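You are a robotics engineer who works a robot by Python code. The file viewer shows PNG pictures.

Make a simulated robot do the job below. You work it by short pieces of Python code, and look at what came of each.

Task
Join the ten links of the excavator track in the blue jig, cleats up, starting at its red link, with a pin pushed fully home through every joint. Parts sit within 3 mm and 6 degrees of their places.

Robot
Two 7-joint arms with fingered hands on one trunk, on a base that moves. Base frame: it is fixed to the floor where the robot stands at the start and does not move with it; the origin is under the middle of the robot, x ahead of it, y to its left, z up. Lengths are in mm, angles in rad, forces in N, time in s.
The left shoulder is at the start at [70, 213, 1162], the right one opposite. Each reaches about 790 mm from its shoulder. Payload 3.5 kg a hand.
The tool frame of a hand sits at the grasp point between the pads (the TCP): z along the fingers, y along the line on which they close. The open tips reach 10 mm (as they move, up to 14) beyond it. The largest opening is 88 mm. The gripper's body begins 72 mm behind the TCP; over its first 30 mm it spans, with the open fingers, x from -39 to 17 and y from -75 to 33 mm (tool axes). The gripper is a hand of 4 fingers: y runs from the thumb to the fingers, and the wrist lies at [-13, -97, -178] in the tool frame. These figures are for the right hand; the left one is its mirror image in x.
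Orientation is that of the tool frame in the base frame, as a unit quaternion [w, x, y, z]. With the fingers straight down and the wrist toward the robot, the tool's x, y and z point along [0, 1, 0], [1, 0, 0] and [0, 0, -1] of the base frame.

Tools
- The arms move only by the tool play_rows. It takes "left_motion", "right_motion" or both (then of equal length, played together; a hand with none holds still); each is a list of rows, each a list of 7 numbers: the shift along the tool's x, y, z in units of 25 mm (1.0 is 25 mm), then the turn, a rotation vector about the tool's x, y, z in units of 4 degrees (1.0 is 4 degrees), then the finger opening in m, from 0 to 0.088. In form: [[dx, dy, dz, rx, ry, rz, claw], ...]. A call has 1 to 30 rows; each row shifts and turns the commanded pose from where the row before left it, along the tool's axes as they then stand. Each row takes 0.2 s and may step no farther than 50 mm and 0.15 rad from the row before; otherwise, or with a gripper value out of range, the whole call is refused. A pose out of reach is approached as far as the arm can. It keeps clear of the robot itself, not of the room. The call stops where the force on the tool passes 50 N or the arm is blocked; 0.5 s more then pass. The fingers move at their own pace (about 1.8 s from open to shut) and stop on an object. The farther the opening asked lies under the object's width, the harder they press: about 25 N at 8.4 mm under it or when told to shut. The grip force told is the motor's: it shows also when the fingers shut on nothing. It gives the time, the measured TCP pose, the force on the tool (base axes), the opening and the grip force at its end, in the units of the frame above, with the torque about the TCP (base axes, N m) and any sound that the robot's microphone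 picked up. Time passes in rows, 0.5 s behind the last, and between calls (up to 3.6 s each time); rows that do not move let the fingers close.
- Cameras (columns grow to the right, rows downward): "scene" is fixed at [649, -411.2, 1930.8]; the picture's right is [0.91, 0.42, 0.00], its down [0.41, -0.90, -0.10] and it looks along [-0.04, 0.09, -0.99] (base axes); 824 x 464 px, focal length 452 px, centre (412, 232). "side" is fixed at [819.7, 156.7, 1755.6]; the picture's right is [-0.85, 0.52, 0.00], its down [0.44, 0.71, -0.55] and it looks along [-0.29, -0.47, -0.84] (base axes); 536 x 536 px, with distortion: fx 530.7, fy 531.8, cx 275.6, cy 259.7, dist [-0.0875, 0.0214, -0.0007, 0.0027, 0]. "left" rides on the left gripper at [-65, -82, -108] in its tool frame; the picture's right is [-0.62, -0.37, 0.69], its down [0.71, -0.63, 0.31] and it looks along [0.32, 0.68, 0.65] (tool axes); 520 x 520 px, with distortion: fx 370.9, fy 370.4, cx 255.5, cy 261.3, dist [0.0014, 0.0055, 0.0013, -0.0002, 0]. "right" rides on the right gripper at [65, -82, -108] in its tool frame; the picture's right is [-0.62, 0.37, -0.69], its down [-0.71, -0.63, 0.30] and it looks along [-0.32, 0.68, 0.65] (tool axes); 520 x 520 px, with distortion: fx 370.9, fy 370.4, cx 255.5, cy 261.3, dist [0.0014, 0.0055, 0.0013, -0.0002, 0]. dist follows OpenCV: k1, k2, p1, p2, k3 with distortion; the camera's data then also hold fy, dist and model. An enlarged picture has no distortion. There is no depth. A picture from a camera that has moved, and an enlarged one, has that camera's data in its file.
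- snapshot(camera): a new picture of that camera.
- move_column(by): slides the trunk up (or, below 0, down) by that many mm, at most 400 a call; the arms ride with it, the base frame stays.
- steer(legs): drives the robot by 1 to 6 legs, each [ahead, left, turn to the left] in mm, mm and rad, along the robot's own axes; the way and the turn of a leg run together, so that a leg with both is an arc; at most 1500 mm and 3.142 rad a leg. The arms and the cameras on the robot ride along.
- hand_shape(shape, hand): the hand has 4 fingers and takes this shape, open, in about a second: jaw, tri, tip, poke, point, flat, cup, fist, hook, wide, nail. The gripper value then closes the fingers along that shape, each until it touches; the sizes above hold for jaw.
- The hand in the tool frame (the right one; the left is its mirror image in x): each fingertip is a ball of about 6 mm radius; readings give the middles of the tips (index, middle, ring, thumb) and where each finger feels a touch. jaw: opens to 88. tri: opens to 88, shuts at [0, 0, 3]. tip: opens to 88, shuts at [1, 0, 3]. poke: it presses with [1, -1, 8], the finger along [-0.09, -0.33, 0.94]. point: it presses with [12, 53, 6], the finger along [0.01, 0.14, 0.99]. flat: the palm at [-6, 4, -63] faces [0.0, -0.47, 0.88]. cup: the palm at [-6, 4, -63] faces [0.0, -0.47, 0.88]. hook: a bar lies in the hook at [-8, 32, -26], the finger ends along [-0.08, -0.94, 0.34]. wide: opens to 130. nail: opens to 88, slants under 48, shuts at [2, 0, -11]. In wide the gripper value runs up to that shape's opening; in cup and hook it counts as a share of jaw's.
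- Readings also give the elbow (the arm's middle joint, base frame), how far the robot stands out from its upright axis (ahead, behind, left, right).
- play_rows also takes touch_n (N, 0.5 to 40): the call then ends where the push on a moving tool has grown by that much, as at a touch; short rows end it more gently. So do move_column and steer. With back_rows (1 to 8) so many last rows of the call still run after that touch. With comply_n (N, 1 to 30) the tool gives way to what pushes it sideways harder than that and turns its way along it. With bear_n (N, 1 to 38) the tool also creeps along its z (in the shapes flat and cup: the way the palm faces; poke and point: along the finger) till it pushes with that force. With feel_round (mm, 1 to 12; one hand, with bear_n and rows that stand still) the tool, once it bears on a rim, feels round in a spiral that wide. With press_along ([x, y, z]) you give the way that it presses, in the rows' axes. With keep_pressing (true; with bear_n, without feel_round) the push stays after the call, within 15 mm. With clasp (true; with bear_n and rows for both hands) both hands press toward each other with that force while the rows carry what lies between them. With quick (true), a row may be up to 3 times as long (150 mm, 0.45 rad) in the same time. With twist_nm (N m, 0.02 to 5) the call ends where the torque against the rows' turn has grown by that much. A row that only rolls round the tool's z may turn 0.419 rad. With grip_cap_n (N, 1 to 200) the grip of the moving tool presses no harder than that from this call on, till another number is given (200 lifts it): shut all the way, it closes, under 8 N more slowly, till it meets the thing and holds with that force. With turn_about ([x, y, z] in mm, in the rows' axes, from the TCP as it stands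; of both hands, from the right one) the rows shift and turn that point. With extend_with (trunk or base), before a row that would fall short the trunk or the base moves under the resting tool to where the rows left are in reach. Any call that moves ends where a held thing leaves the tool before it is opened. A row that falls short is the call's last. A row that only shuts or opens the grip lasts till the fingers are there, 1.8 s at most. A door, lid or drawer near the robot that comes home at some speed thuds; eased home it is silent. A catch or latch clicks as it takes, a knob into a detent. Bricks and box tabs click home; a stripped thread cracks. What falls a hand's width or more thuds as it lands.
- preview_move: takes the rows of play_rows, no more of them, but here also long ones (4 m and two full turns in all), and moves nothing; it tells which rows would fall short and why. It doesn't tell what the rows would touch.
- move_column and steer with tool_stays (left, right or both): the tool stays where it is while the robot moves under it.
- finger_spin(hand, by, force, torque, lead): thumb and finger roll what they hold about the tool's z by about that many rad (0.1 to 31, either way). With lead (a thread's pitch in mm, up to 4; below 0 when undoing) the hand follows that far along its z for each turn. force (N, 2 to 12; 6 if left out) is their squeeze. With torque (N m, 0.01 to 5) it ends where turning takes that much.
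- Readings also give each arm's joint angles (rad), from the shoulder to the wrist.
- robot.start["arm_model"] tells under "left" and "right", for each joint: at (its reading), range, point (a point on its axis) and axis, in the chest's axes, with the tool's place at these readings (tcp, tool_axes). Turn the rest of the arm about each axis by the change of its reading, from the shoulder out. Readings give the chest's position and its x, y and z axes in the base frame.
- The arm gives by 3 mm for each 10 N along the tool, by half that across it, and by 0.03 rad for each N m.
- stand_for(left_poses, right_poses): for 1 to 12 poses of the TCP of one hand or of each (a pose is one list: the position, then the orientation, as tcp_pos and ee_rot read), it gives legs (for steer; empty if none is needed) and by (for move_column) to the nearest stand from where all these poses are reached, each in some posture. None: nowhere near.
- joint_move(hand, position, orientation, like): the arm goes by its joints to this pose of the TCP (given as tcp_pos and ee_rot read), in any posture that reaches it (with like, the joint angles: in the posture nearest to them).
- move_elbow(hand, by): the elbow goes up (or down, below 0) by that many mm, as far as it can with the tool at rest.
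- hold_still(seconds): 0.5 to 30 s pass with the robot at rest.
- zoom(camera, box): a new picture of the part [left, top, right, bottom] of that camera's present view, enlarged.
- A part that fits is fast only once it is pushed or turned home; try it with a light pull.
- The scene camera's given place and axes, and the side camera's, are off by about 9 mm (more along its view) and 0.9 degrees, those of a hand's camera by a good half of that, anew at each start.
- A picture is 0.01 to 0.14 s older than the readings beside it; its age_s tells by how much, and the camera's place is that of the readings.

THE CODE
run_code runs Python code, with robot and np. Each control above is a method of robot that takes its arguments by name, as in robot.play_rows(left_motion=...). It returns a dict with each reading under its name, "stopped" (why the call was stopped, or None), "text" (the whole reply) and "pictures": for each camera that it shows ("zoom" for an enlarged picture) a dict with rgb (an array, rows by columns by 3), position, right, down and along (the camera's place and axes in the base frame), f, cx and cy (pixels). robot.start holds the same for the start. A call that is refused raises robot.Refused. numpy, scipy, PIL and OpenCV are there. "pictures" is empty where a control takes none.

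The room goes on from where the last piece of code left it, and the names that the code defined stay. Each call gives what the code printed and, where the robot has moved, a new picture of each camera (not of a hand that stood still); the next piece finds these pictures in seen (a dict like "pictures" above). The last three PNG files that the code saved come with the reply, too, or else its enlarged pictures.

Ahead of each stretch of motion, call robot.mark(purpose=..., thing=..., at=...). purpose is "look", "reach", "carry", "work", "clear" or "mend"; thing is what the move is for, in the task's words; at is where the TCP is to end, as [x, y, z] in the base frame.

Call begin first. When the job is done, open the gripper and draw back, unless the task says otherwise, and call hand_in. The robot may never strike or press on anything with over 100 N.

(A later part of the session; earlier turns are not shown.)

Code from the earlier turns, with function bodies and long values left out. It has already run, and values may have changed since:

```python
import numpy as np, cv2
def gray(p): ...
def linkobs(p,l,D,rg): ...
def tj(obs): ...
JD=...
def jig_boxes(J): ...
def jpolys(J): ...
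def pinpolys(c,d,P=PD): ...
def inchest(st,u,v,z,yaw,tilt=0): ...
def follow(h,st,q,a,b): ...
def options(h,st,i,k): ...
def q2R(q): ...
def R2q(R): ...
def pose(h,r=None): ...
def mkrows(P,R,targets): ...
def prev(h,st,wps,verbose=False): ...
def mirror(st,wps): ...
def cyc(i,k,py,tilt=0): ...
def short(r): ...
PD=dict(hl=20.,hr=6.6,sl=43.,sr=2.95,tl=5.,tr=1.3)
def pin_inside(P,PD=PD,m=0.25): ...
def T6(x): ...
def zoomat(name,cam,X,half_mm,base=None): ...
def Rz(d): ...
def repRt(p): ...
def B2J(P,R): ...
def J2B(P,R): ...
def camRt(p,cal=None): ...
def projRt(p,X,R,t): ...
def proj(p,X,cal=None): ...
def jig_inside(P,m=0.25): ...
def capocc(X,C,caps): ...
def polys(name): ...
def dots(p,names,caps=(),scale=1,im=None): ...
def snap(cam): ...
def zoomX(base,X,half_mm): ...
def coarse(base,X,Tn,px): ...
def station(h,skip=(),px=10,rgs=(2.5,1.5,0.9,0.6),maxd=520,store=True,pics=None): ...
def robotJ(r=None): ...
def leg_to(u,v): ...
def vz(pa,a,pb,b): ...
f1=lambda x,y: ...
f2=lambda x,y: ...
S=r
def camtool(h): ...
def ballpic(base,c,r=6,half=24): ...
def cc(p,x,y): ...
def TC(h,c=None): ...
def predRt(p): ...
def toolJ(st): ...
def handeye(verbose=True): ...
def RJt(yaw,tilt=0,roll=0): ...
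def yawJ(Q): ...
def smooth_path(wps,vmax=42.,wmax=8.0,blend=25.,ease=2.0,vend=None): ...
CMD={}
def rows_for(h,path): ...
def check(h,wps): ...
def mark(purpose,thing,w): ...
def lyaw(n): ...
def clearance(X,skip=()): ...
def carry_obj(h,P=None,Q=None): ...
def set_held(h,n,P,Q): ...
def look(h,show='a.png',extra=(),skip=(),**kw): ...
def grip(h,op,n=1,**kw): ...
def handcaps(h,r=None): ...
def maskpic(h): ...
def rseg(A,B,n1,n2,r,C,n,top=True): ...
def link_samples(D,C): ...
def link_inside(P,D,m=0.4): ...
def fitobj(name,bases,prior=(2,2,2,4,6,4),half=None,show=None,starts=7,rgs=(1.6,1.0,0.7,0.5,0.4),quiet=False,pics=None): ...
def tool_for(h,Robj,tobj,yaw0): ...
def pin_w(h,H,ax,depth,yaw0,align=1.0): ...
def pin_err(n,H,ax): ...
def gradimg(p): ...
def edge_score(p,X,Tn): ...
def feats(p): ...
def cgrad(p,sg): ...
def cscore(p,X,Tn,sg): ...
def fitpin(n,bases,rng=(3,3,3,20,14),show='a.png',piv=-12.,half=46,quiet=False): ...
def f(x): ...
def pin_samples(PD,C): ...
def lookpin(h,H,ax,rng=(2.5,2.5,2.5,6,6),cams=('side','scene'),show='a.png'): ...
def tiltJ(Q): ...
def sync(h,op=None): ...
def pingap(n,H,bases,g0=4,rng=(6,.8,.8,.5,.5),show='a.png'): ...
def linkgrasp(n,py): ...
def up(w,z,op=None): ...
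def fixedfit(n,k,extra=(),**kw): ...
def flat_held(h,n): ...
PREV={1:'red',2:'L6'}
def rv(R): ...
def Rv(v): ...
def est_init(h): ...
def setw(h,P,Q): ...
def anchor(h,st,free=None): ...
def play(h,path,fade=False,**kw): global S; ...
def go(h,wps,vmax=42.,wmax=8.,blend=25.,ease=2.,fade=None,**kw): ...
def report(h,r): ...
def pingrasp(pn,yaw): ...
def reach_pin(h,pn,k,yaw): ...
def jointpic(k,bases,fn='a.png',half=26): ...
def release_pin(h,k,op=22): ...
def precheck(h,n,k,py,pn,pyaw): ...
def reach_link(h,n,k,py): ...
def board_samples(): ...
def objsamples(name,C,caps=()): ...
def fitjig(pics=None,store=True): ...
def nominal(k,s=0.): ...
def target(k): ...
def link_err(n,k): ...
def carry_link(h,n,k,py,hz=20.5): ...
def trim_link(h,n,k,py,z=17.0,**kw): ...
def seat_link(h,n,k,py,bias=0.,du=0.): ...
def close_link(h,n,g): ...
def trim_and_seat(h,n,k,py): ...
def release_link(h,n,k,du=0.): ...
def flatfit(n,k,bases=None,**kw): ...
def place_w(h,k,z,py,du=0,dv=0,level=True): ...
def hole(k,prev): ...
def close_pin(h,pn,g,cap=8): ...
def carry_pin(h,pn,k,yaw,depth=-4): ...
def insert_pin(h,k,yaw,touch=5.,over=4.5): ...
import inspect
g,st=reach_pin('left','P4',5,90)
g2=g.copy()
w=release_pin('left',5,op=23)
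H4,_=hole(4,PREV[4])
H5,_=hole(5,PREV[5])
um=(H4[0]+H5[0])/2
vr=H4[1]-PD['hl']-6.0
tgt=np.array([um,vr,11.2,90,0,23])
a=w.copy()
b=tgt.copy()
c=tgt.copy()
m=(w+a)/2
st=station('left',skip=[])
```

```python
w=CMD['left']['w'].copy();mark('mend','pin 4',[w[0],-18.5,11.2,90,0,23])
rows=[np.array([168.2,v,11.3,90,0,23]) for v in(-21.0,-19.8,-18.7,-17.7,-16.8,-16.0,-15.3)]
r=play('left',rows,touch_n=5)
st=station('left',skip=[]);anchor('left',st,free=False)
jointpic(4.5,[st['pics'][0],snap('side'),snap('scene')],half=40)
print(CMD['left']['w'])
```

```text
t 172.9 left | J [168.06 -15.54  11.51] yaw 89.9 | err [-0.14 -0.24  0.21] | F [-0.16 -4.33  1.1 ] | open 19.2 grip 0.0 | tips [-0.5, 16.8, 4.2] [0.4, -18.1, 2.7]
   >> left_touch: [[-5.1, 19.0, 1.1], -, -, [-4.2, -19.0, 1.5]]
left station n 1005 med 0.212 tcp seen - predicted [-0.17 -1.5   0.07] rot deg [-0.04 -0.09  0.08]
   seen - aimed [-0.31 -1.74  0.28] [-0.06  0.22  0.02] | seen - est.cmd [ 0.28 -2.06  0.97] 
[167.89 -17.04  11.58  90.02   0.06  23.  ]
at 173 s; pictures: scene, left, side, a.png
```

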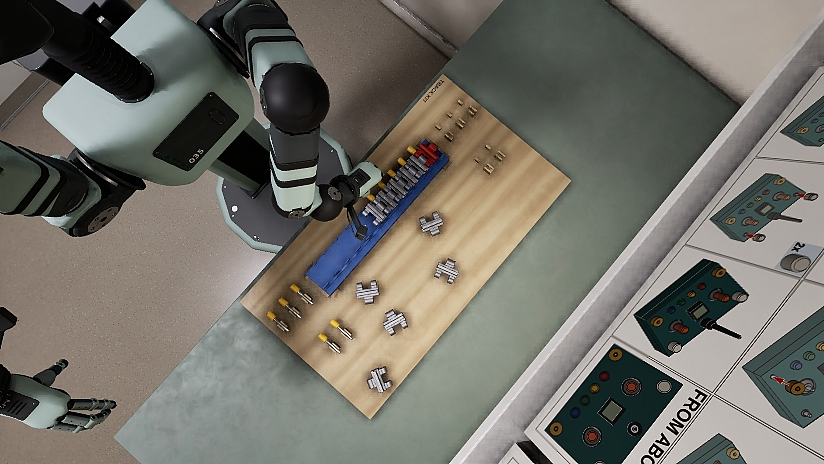

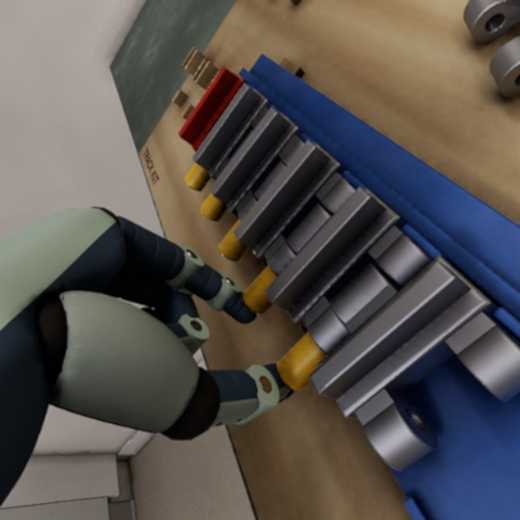

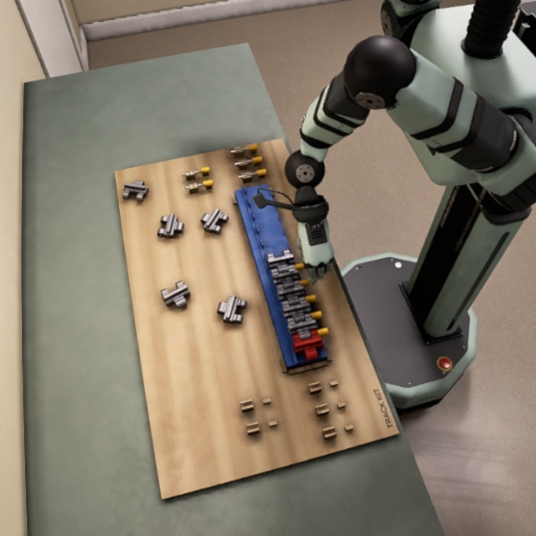

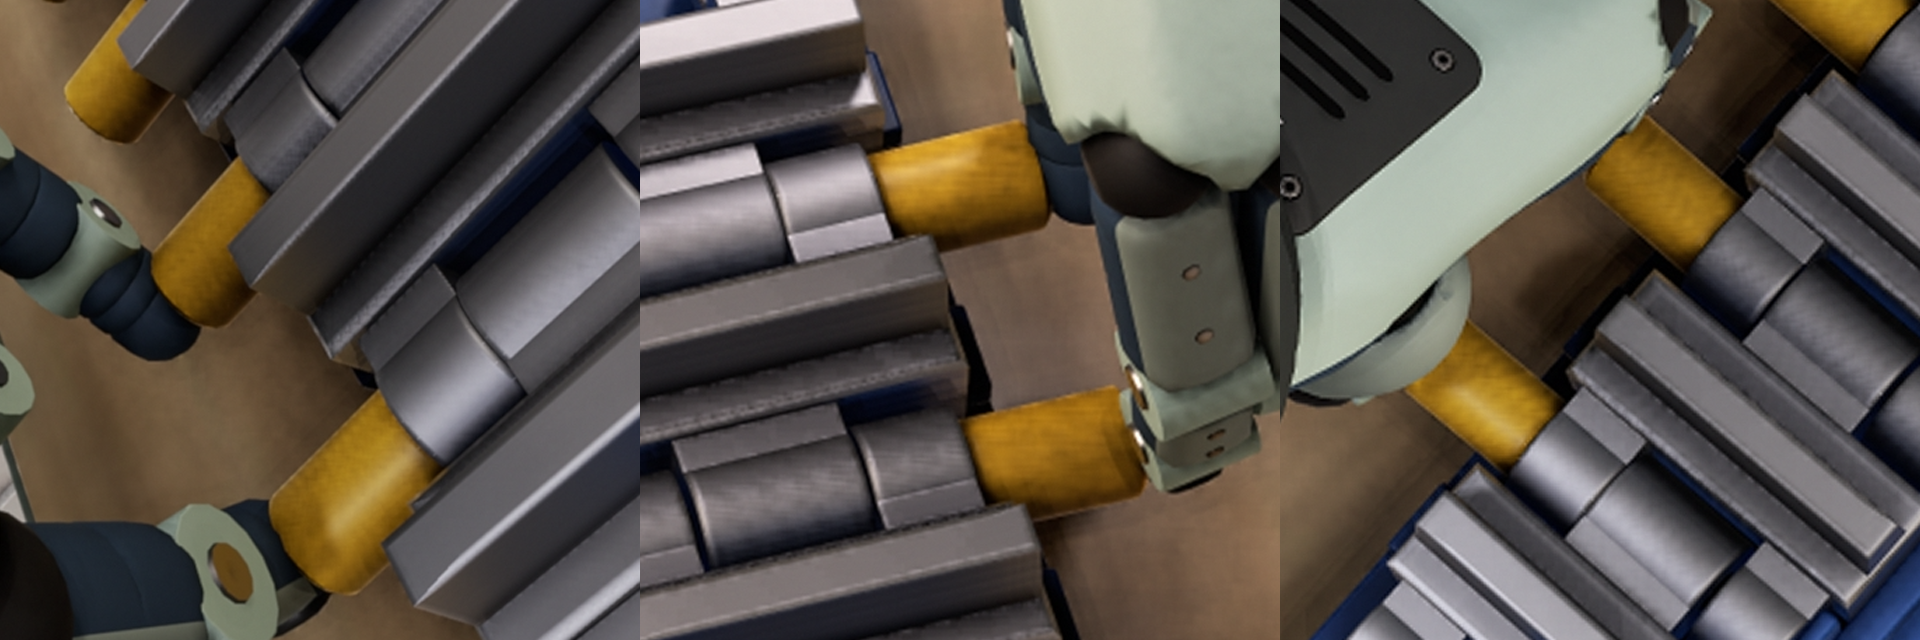

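```python
def linkcheck(h,n,k,py):
    g=linkgrasp(n,py);u=JD['u0']+k*JD['pit']
    return check(h,[up(CMD[h]['w'],50),up(g,40),g,up(g,50),[u,29,70,py,0,41],[u,29,15,py,0,41],[u,29,55,py,0,41]])
print(linkgrasp('L3',0));linkcheck('left','L3',6,0)
print(linkgrasp('L5',0));linkcheck('left','L5',6,0)
print(robotJ())
print({k:S[k] for k in S if k not in('pictures','text')})
```

```text
[ 141.82  144.22   -6.93 -116.81    0.     64.  ]
[198.72 239.35  -6.93  17.09   0.    64.  ]
(np.float64(316.54967336661736), np.float64(-399.1427766337488), np.float64(-0.16830103268197255))
{'stopped': None, 'time_s': 172.9, 'left_tcp_pos': [480.3, -267.5, 903.4], 'left_ee_rot': [0.0, 0.146, 0.989, 0.003], 'left_ft_force': [-4.1, 1.4, 1.1], 'left_wrist_torque': [-0.04, -0.01, 0.02], 'left_gripper_width': 19.2, 'left_finger_force': 0.0, 'left_shape': 'tip', 'left_fingertips': [[-0.5, 16.8, 4.2], [8.3, -3.1, -39.9], [21.1, -6.0, -46.4], [0.4, -18.1, 2.7]], 'left_touch': [[-5.1, 19.0, 1.1], None, None, [-4.2, -19.0, 1.5]], 'left_joint angles': [2.269, -0.204, 0.672, 2.04, 1.049, -0.501, 1.817], 'left_elbow': [401.7, -258.7, 1327.1], 'right_tcp_pos': [251.3, -774.3, 1196.4], 'right_ee_rot': [-0.001, 0.804, 0.595, 0.0], 'right_ft_force': [-0.2, 0.1, -0.4], 'right_wrist_torque': [-0.01, -0.01, -0.01], 'right_gripper_width': 87.3, 'right_finger_force': 0.0, 'right_shape': 'jaw', 'right_fingertips': [[5.1, 49.4, 1.7], [-9.2, 49.8, 3.0], [-23.4, 50.0, -0.8], [-0.1, -49.6, 0.5]], 'right_joint angles': [2.964, -0.213, -1.433, 2.121, -1.175, -0.628, -0.415], 'right_elbow': [138.7, -507.0, 1448.8], "left joints allow a turn about the tool's z of": [1.396, -1.92], 'trunk travel left (down, up)': [-724.0, 116.0], 'robot x, y, heading': [73.7, -298.3, -0.295], 'stands out': [465.0, 265.0, 275.0, 461.0], 'chest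 position': [73.5, -301.6, 1160.8], 'chest axes': [[0.9563, -0.2922, -0.0013], [0.2922, 0.9563, 0.001], [0.0009, -0.0013, 1.0]]}
at 173 s; pictures: scene, side
```

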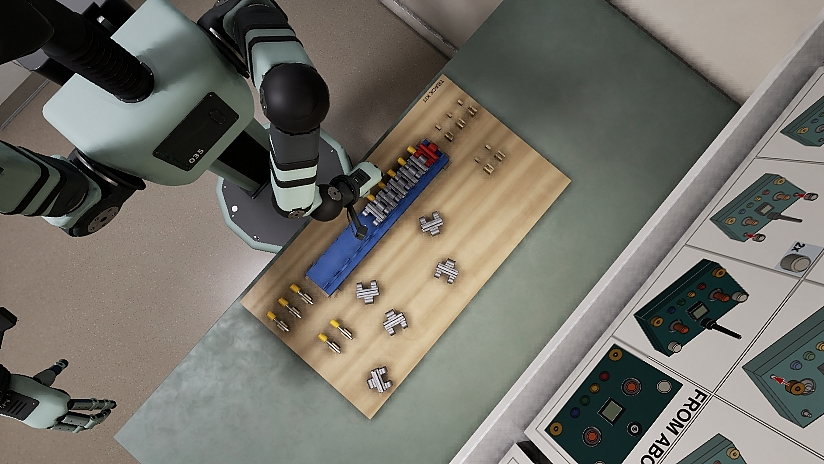

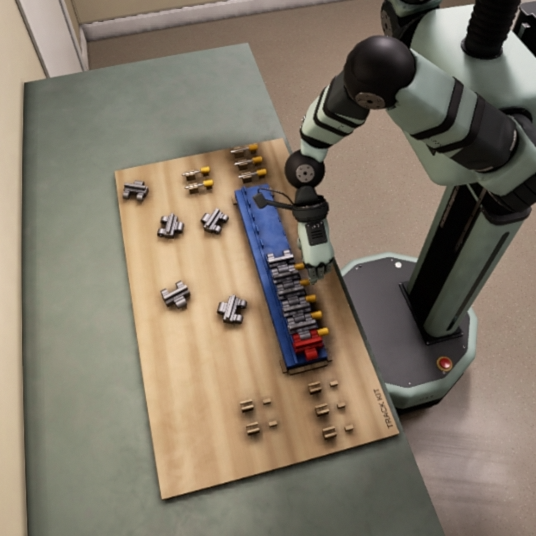

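```python
r1=linkcheck('left','L3',6,0);print(r1 if not isinstance(r1,dict) else r1.get('text'))
r2=linkcheck('left','L5',6,0);print(r2 if not isinstance(r2,dict) else r2.get('text'))
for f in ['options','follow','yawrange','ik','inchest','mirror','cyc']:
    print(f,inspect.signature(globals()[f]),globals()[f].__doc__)
import dis
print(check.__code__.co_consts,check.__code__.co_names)
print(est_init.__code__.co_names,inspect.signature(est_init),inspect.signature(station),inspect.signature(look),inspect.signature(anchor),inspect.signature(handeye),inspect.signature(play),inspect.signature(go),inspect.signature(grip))
```

```text
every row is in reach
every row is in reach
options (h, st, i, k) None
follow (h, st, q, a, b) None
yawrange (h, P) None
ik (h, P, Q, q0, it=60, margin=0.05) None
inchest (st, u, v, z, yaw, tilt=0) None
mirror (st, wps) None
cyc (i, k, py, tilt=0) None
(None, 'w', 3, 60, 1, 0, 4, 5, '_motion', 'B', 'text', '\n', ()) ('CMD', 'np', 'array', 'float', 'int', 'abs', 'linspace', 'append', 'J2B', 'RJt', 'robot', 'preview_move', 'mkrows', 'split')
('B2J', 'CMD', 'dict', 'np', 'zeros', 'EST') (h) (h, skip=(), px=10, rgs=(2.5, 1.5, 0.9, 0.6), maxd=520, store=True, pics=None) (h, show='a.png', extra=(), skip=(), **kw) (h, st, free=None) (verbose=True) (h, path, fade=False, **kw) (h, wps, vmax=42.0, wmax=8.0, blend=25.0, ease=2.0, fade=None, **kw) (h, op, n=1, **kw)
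at 173 s; pictures: scene, side
```

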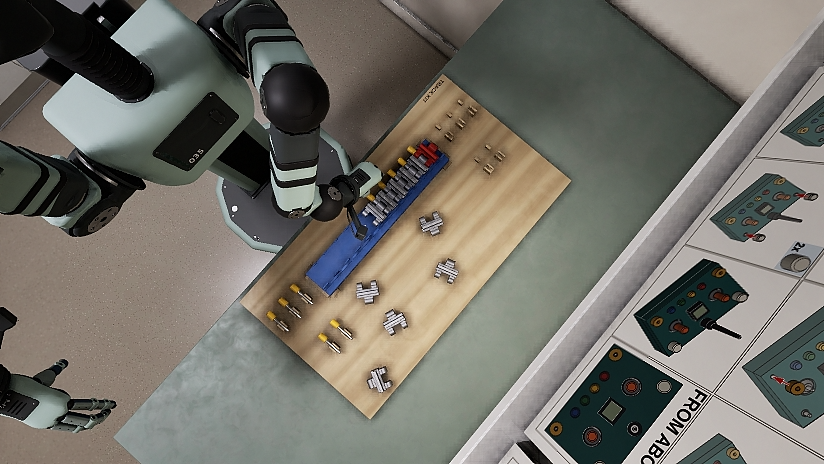

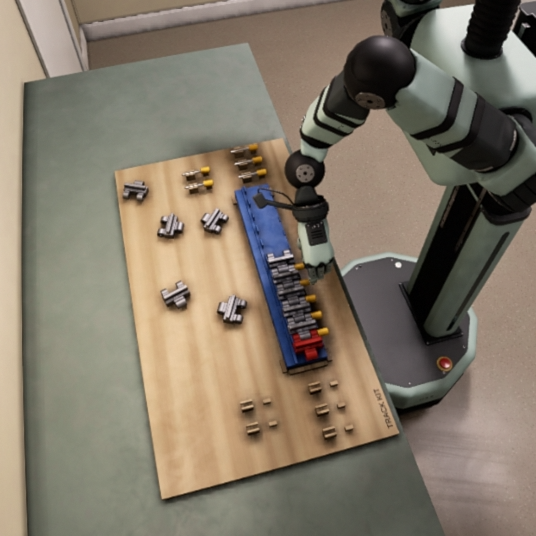

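```python
g,st=reach_link('left','L3',6,0)
flatfit('L2',4);flatfit('L0',5)
jointpic(4.5,[snap('side'),snap('scene')],'b.png',half=50)
print(g,CMD['left']['w'])
```

```text
t 179.3 left | J [141.8  145.81  -6.09] yaw -117.0 | err [-0.02  1.59  0.84] | F [-0.36  0.83  0.6 ] | open 62.2 grip 0.0 | tips [0.0, 38.7, 3.0] [0.2, -39.4, 1.2]
left station n 1251 med 0.162 tcp seen - predicted [-1.11 -0.74 -0.27] rot deg [-0.08  0.06  0.1 ]
   seen - aimed [-1.13  0.85  0.57] [ 0.05 -0.1  -0.04] | seen - est.cmd [-1.13  0.85  0.57] free
   link in tool [-0.27  1.37 16.17]
L2 at [169.12  30.3   -0.18] yaw,pitch,roll [ 0.21  0.23 -0.03] n [25, 151] scores [0.33 0.33 0.33 0.33] sd [0.06 0.04 0.13 0.18 0.32 0.1 ]
   link 4 off its place by [-0.85  0.95 -0.18] | knuckle - fork [0.25 0.77 0.03] | aim [-0.27  0.04]
L0 at [205.47  29.58  -0.19] yaw,pitch,roll [-0.87 -0.08 -0.01] n [37, 162] scores [0.38 0.38 0.38 0.38] sd [0.04 0.04 0.1  0.14 0.24 0.09]
   link 5 off its place by [-0.85  0.27 -0.19] | knuckle - fork [ 0.01 -0.52  0.04] | aim [-0.22  0.57]
[ 141.82  144.22   -6.93 -116.81    0.     64.  ] [ 140.69  145.07   -6.36 -116.85    0.09   64.  ]
at 179 s; pictures: scene, left, side, b.png
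```

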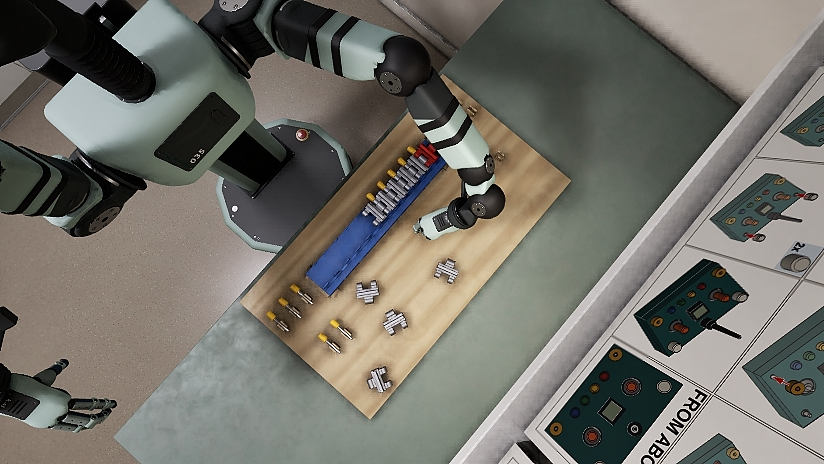

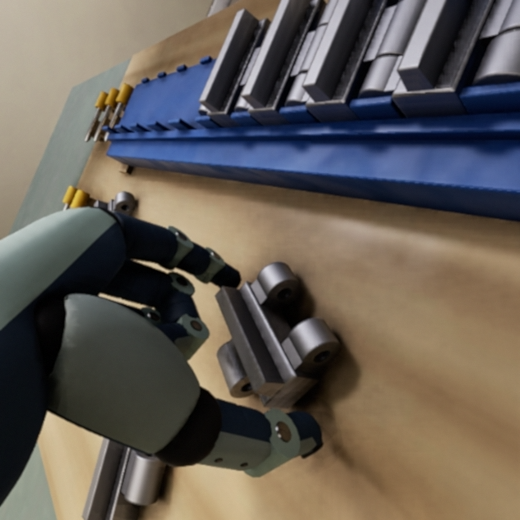

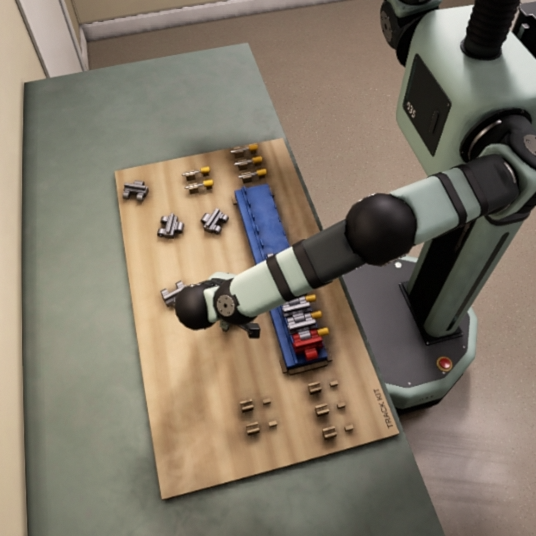

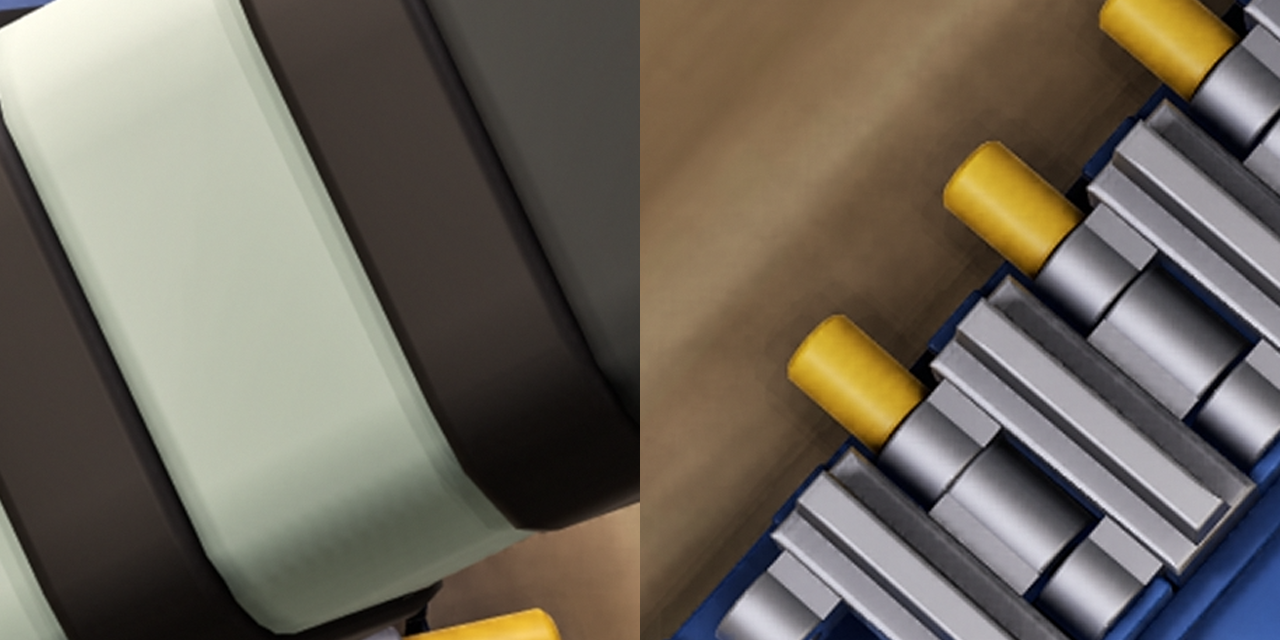

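```python
fitjig()
flatfit('L0',5,[snap('scene')])
close_link('left','L3',g)
st=carry_link('left','L3',6,0)
```

```text
jig: left end [0.2  0.61] right end [0.2  0.05] yaw -0.08 1093
L0 at [205.54  29.59  -0.18] yaw,pitch,roll [-0.81 -0.37  0.01] n [162] scores [0.54 0.54 0.54 0.54] sd [0.05 0.04 0.13 0.15 0.42 0.1 ]
   link 5 off its place by [-0.85  0.26 -0.18] | knuckle - fork [ 0.04 -0.53 -0.04] | aim [-0.23  0.56]
t 180.8 left | J [142.53 144.45  -7.1 ] yaw -116.8 | err [ 0.71  0.22 -0.17] | F [ 0.04 -0.82  0.4 ] | open 41.8 grip 12.6 | tips [-2.1, 26.8, 4.5] [0.1, -29.5, 3.4]
   >> left_touch: [[-2.0, 23.6, 4.3], -, -, [-1.2, -26.0, 2.5]]
t 185.1 left | J [241.43  29.9   36.  ] yaw -0.4 | err [-1.01  0.67 -0.1 ] | F [ 0.01  0.32 -0.8 ] | open 43.7 grip 8.0 | tips [-0.1, 27.5, 3.2] [0.1, -29.5, 3.1]
   >> left_touch: [[0.5, 23.5, 3.9], -, -, [0.1, -26.3, 2.9]]
left station n 1049 med 0.137 tcp seen - predicted [ 1.33 -0.08  0.57] rot deg [-0.01  0.04  0.13]
   seen - aimed [0.32 0.6  0.47] [0.06 0.26 0.19] | seen - est.cmd [0.32 0.6  0.47] free
L3 at [243.6   29.09  20.96] yaw,pitch,roll [-0.11  0.61 -0.4 ] n [182, 49, 55] scores [0.62 0.62 0.62 0.62] sd [0.04 0.04 0.07 0.18 0.19 0.08]
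   in tool [-0.92 -0.75 15.61]
   link 6 off its place by [ 1.06 -0.13 20.96] | knuckle - fork [ 1.91 -0.14 21.22] | aim [-0.2   0.01]
at 185 s; pictures: scene, left, side, a.png
```

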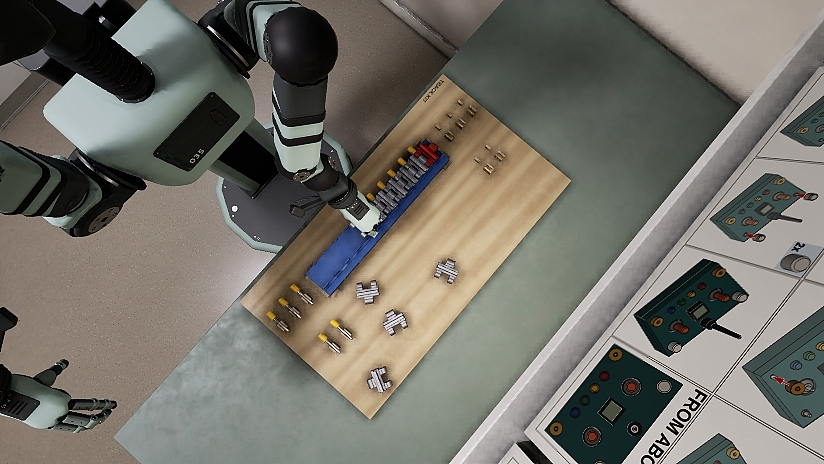

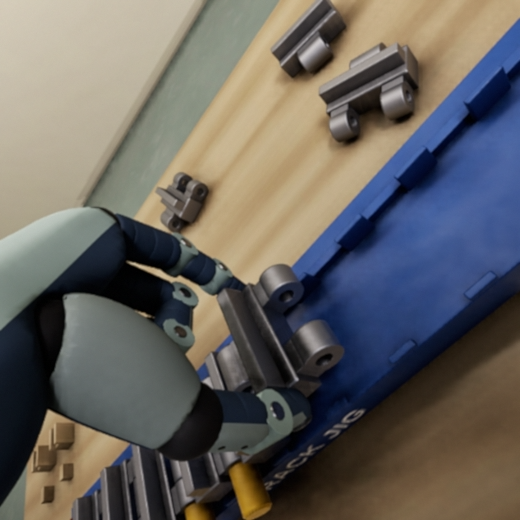

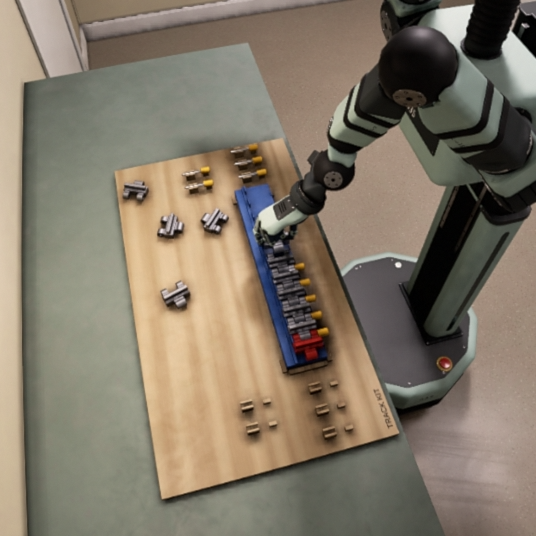

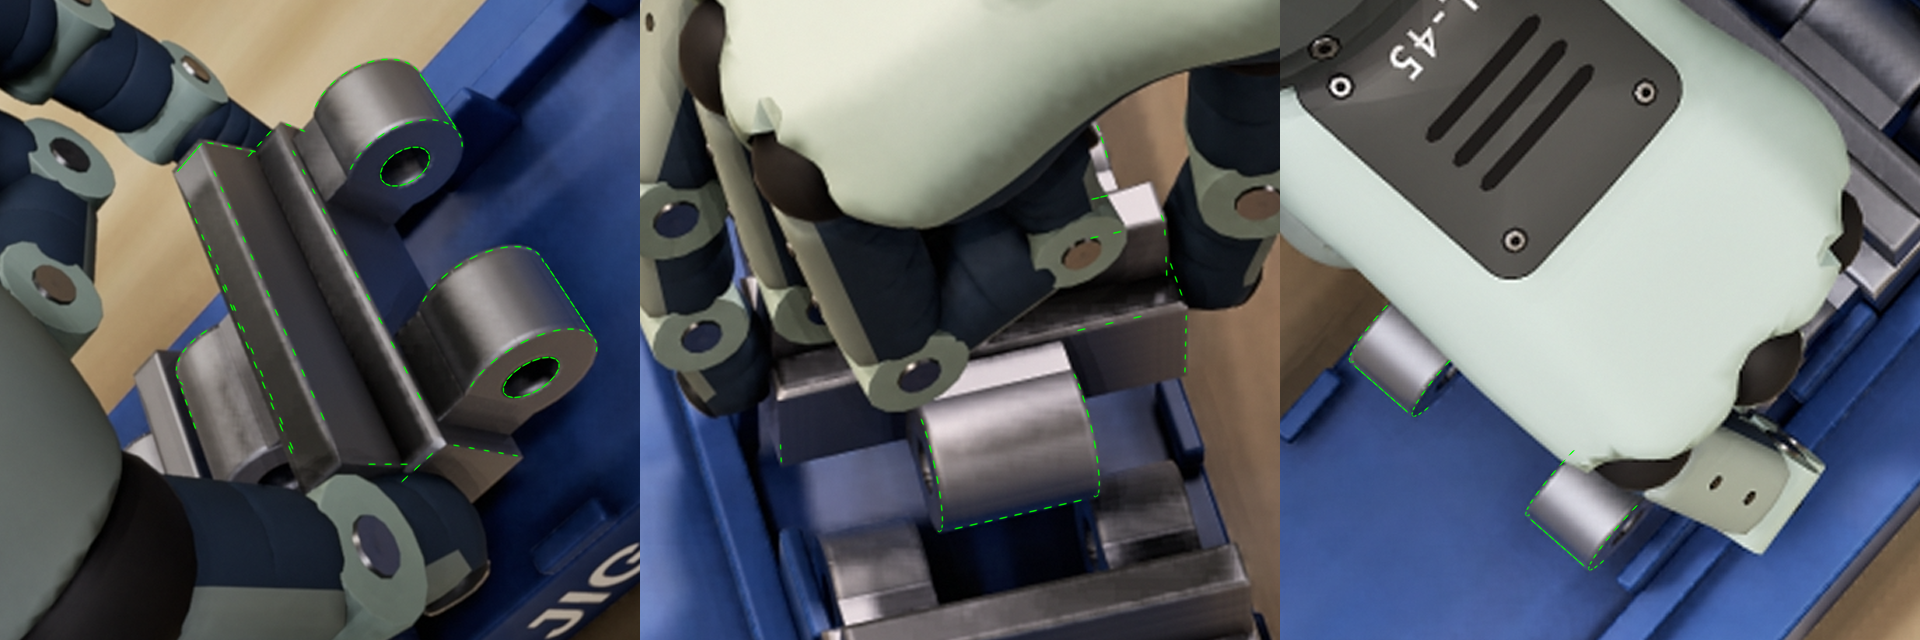

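```python
e=trim_and_seat('left','L3',6,0)
```

```text
t 185.8 left | J [241.25  28.38  32.77] yaw -0.8 | err [-0.18 -1.54  0.17] | F [-0.44  0.08 -0.9 ] | open 43.7 grip 8.2 | tips [-0.1, 27.5, 3.2] [0.1, -29.5, 3.1]
   >> left_touch: [[0.4, 24.1, 3.7], -, -, [0.5, -25.8, 2.9]]
left station n 1026 med 0.131 tcp seen - predicted [-0.1   0.81 -0.45] rot deg [-0.13  0.    0.12]
   seen - aimed [-0.28 -0.74 -0.28] [-0.06  0.   -0.21] | seen - est.cmd [-0.04 -0.29  0.08] free
L3 at [242.21  28.35  16.81] yaw,pitch,roll [-0.75  0.04 -0.57] n [180, 54, 55] scores [0.63 0.63 0.63 0.63] sd [0.04 0.04 0.07 0.18 0.18 0.07]
   in tool [-0.98 -0.81 15.52]
   link 6 off its place by [-0.42 -0.84 16.81] | knuckle - fork [ 0.43 -0.66 16.89] | aim [-0.2   0.01]
t 187.6 left | J [242.82  30.22  15.21] yaw -0.3 | err [1.46 0.26 0.9 ] | F [-0.48 -0.14  0.6 ] | open 43.6 grip 8.4 | tips [-0.1, 27.5, 3.2] [0.1, -29.5, 3.1]
   >> left_touch: [[0.1, 23.9, 3.2], -, -, [-0.5, -25.7, 2.9]]
left station n 935 med 0.120 tcp seen - predicted [-0.54  0.35 -0.17] rot deg [-0.1   0.06  0.05]
   seen - aimed [0.92 0.61 0.73] [ 0.27 -0.28  0.16] | seen - est.cmd [0.89 0.39 0.78] free
L3 at [243.16  29.81  -0.03] yaw,pitch,roll [-0.04  0.66 -0.07] n [180, 38, 53] scores [0.63 0.62 0.62 0.62] sd [0.04 0.04 0.1  0.2  0.28 0.08]
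   in tool [-0.71 -0.83 15.07]
   link 6 off its place by [ 0.62  0.54 -0.03] | knuckle - fork [1.47 0.5  0.25] | aim [-0.2   0.01]
at 188 s; pictures: scene, left, side, b.png, a.png
```

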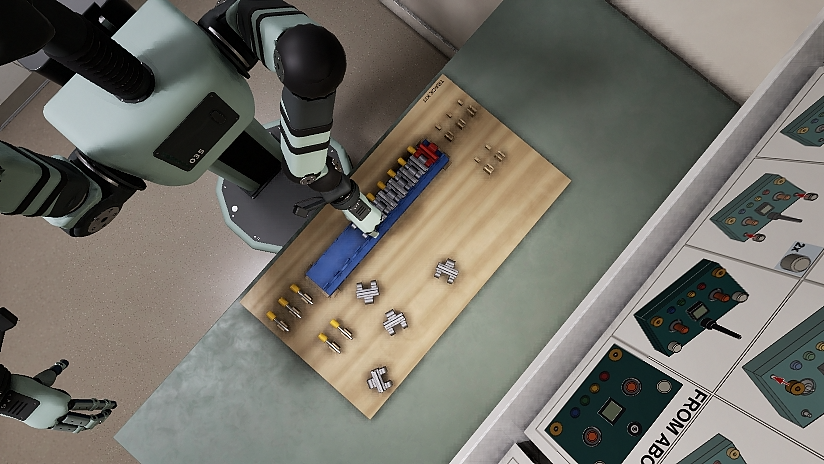

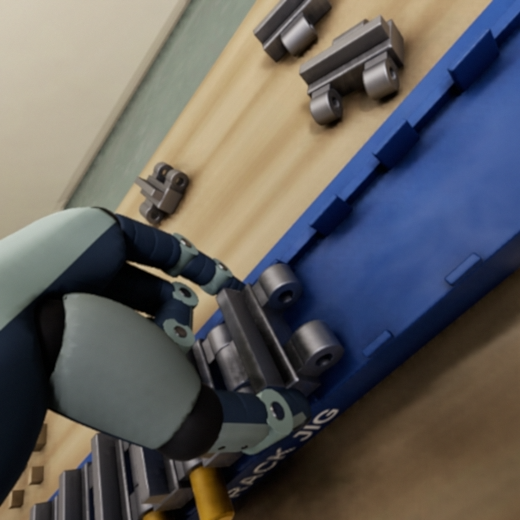

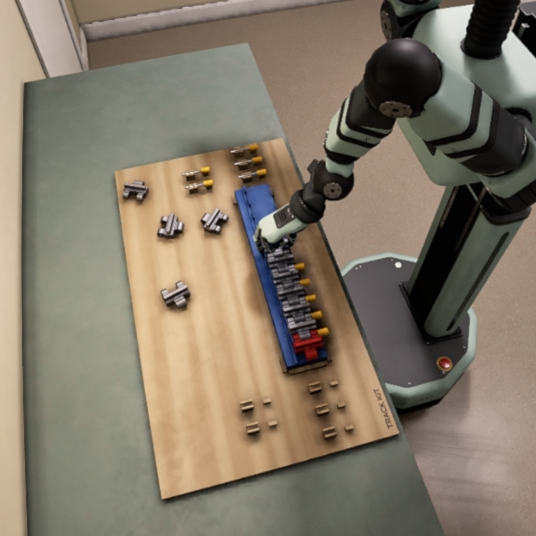

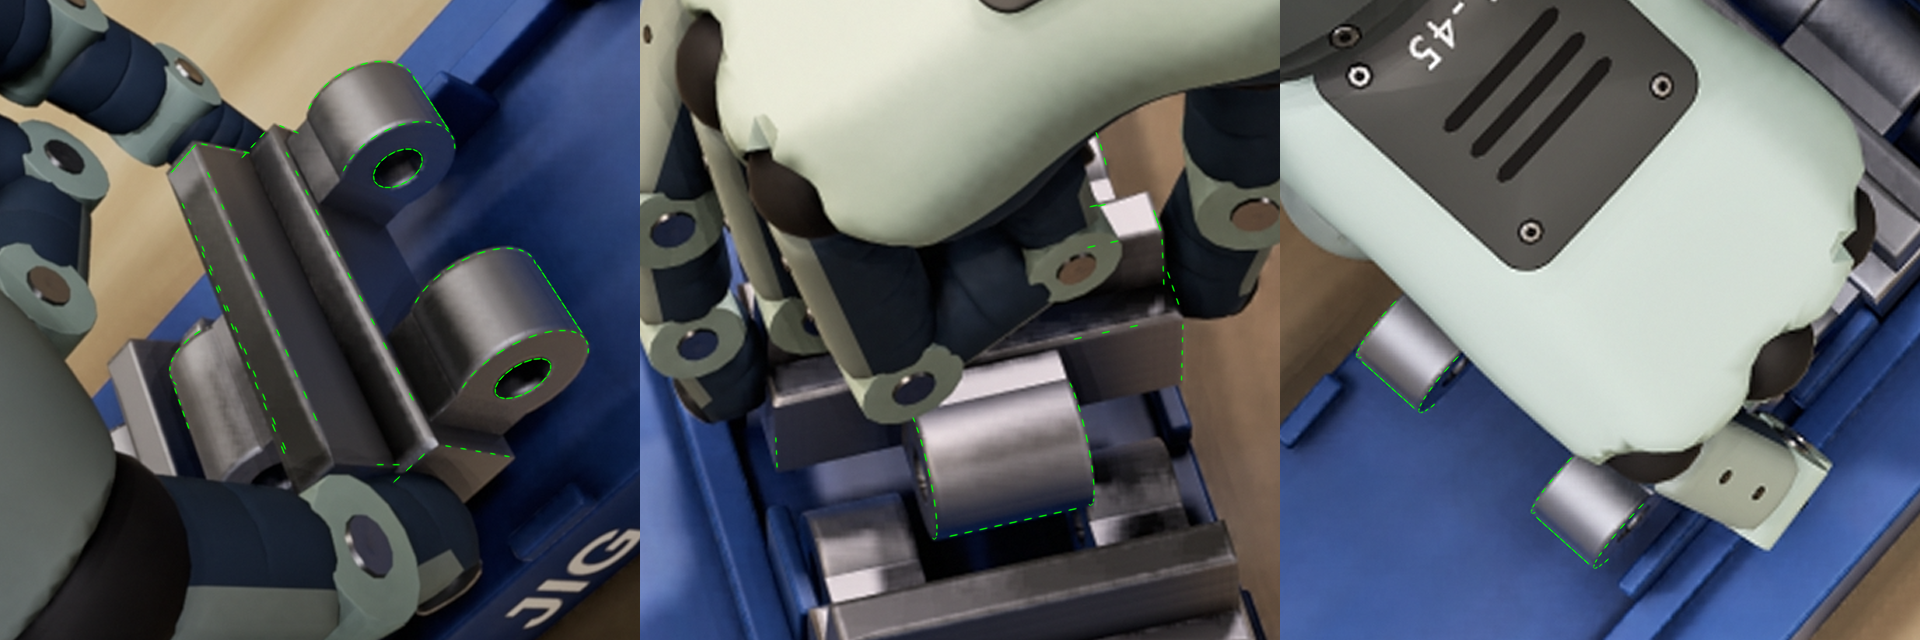

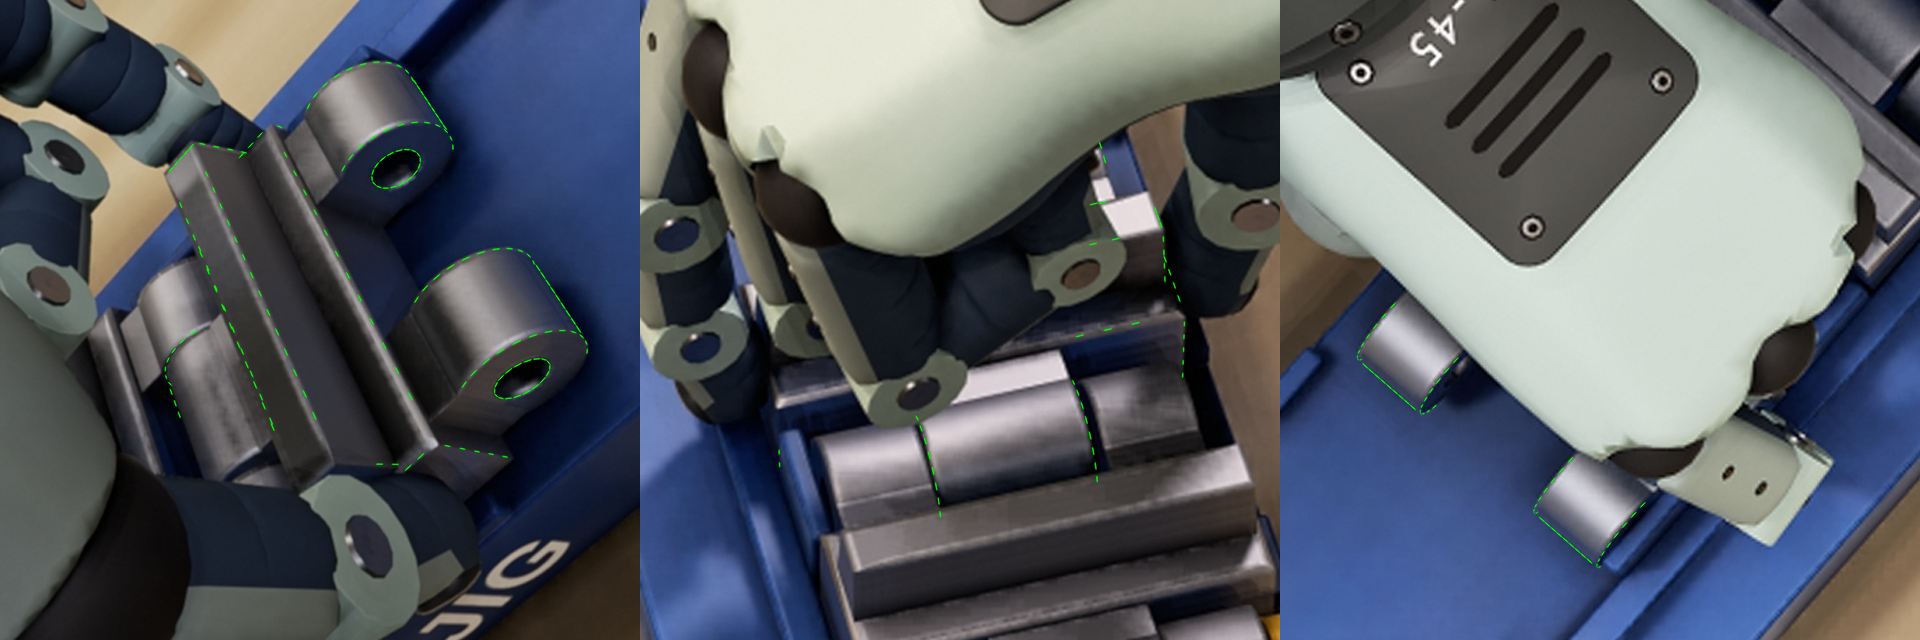

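```python
def shifted(h,wps,du,dv=0):
    out=[]
    for w in wps:
        w=np.array(w,float).copy();w[0]-=du;w[1]-=dv;out.append(w)
    return check(h,[up(CMD[h]['w'],60)]+out)
def pinway(pn,k,yaw):
    p=pingrasp(pn,yaw);uh=JD['u0']+(k-.5)*JD['pit'];u=uh+JD['pit']/2
    return [[u,29,55,0,0,41],up(p,45),p,up(p,20),[uh,-75,12,yaw,0,0],[uh,-3,10,yaw,0,0]]
def linkway(n,k,py,dy=0):
    g=linkgrasp(n,py);g[3]+=dy;u=JD['u0']+k*JD['pit']
    return [up(g,40),g,up(g,50),[u,29,70,py,0,41],[u,29,15,py,0,41],[u,29,55,py,0,41]]
ok=lambda s:'.' if 'every row is in reach' in str(s) else 'X'
import time;t0=time.time()
for du in(130,180,230):
    print('du',du)
    for yaw in(90,-90):
        print('  pin yaw',yaw,[pn+':'+''.join(ok(shifted('left',pinway(pn,k,yaw),du)) for k in(6,10)) for pn in('P5','P7','P8','P9')],time.time()-t0)
    for n,py,dy in(('L5',0,0),('L8',0,0),('L7',0,0),('L9',0,0),('L9',0,-360),('L9',-180,0),('L9',180,-360)):
        print('  link',n,py,dy,''.join(ok(shifted('left',linkway(n,k,py,dy),du)) for k in(7,10)))
```

```text
du 130
  pin yaw 90 ['P5:XX', 'P7:XX', 'P8:XX', 'P9:XX'] 2.1159679889678955
  pin yaw -90 ['P5:..', 'P7:..', 'P8:..', 'P9:..'] 2.99430775642395
  link L5 0 0 ..
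  link L8 0 0 XX
  link L7 0 0 ..
  link L9 0 0 XX
  link L9 0 -360 XX
  link L9 -180 0 ..
  link L9 180 -360 XX
du 180
  pin yaw 90 ['P5:XX', 'P7:XX', 'P8:XX', 'P9:XX'] 8.144343376159668
  pin yaw -90 ['P5:..', 'P7:..', 'P8:..', 'P9:..'] 9.025921106338501
  link L5 0 0 ..
  link L8 0 0 ..
  link L7 0 0 ..
  link L9 0 0 XX
  link L9 0 -360 XX
  link L9 -180 0 ..
  link L9 180 -360 .X
du 230
  pin yaw 90 ['P5:..', 'P7:XX', 'P8:XX', 'P9:XX'] 13.783489227294922
  pin yaw -90 ['P5:..', 'P7:..', 'P8:..', 'P9:..'] 16.476506233215332
  link L5 0 0 ..
  link L8 0 0 ..
  link L7 0 0 ..
  link L9 0 0 XX
  link L9 0 -360 XX
  link L9 -180 0 ..
  link L9 180 -360 .X
at 188 s; pictures: scene, side
```

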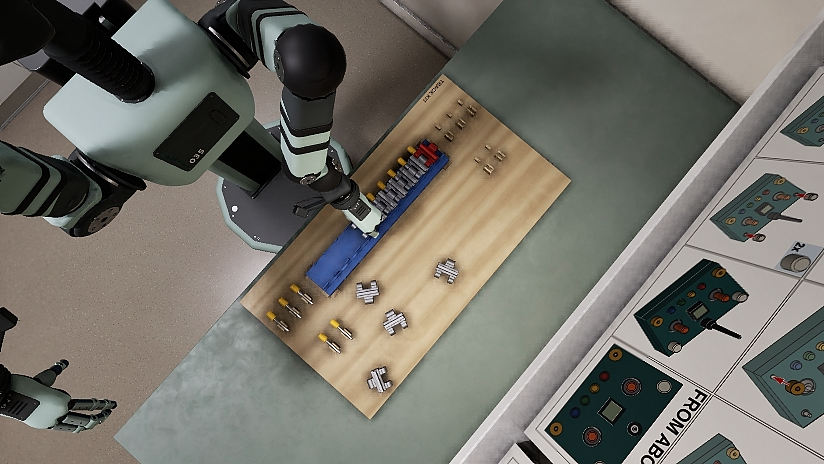

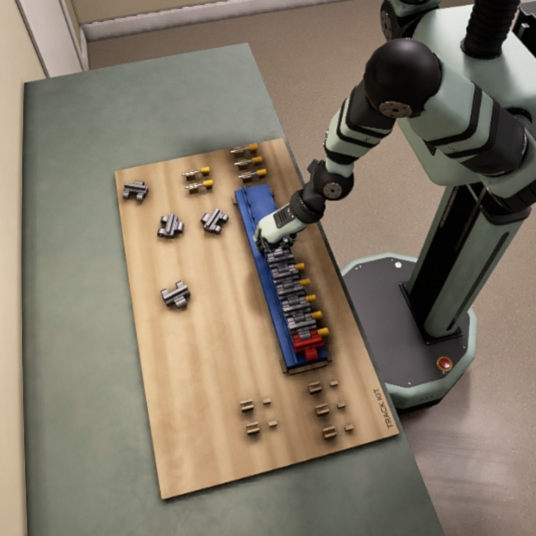

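```python
uR=robotJ()[0]
def mirrored(wps,uB,dv=0):
    out=[]
    for w in wps:
        w=np.array(w,float).copy();w[0]=uR-(w[0]-uB);w[3]=-w[3];w[1]-=dv;out.append(w)
    return check('left',[up(CMD['left']['w'],60)]+out)
def holeway(k,yaw):
    uh=JD['u0']+(k-.5)*JD['pit'];return [[uh+60,-60,45,yaw,0,0],[uh,-75,12,yaw,0,0],[uh,-3,10,yaw,0,0]]
def pickway(pn,yaw):
    p=pingrasp(pn,yaw);return [up(p,45),p,up(p,20)]
for uB in(317,200,160,130,100):
    print('uB',uB)
    for yaw in(-90,90):
        print('  yaw',yaw,'holes 6-10',''.join(ok(mirrored(holeway(k,yaw),uB)) for k in range(6,11)),'picks',''.join(ok(mirrored(pickway(pn,yaw),uB)) for pn in('P5','P6','P7','P8','P9')))
    print('  links',[(n,py,dy,''.join(ok(mirrored(linkway(n,k,py,dy),uB)) for k in(7,10))) for n,py,dy in(('L5',0,0),('L8',0,0),('L7',0,0),('L7',180,0),('L9',0,0),('L9',-180,0))])
print(mirrored(holeway(6,-90),200))
```

```text
uB 317
  yaw -90 holes 6-10 XXXX. picks .....
  yaw 90 holes 6-10 ..... picks .....
  links [('L5', 0, 0, '..'), ('L8', 0, 0, '..'), ('L7', 0, 0, 'XX'), ('L7', 180, 0, '..'), ('L9', 0, 0, 'XX'), ('L9', -180, 0, 'XX')]
uB 200
  yaw -90 holes 6-10 X.... picks .....
  yaw 90 holes 6-10 ..... picks .....
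  links [('L5', 0, 0, '..'), ('L8', 0, 0, '..'), ('L7', 0, 0, 'XX'), ('L7', 180, 0, '..'), ('L9', 0, 0, 'XX'), ('L9', -180, 0, 'X.')]
uB 160
  yaw -90 holes 6-10 ..... picks .....
  yaw 90 holes 6-10 ..... picks .....
  links [('L5', 0, 0, '..'), ('L8', 0, 0, '..'), ('L7', 0, 0, '..'), ('L7', 180, 0, '..'), ('L9', 0, 0, 'XX'), ('L9', -180, 0, '..')]
uB 130
  yaw -90 holes 6-10 ..... picks .....
  yaw 90 holes 6-10 ..... picks .....
  links [('L5', 0, 0, '..'), ('L8', 0, 0, '..'), ('L7', 0, 0, '..'), ('L7', 180, 0, '..'), ('L9', 0, 0, 'XX'), ('L9', -180, 0, '..')]
uB 100
  yaw -90 holes 6-10 ..... picks .....
  yaw 90 holes 6-10 ..... picks .....
  links [('L5', 0, 0, '..'), ('L8', 0, 0, '..'), ('L7', 0, 0, '..'), ('L7', 180, 0, '..'), ('L9', 0, 0, 'XX'), ('L9', -180, 0, '..')]
left hand would fall short: row 4, 5 (row 4: the arm would meet the robot's body; short by 9.0 mm and 0.0 rad; no clear posture reaches the last pose from here; it does with the base -71.0 mm ahead and -71.0 to the left; it does with the tool turned by [-0.244, 0.07, 0.0] rad about the base axes; with extend_with the robot looks for a place from which the rows are in reach)
at 188 s; pictures: scene, side
```

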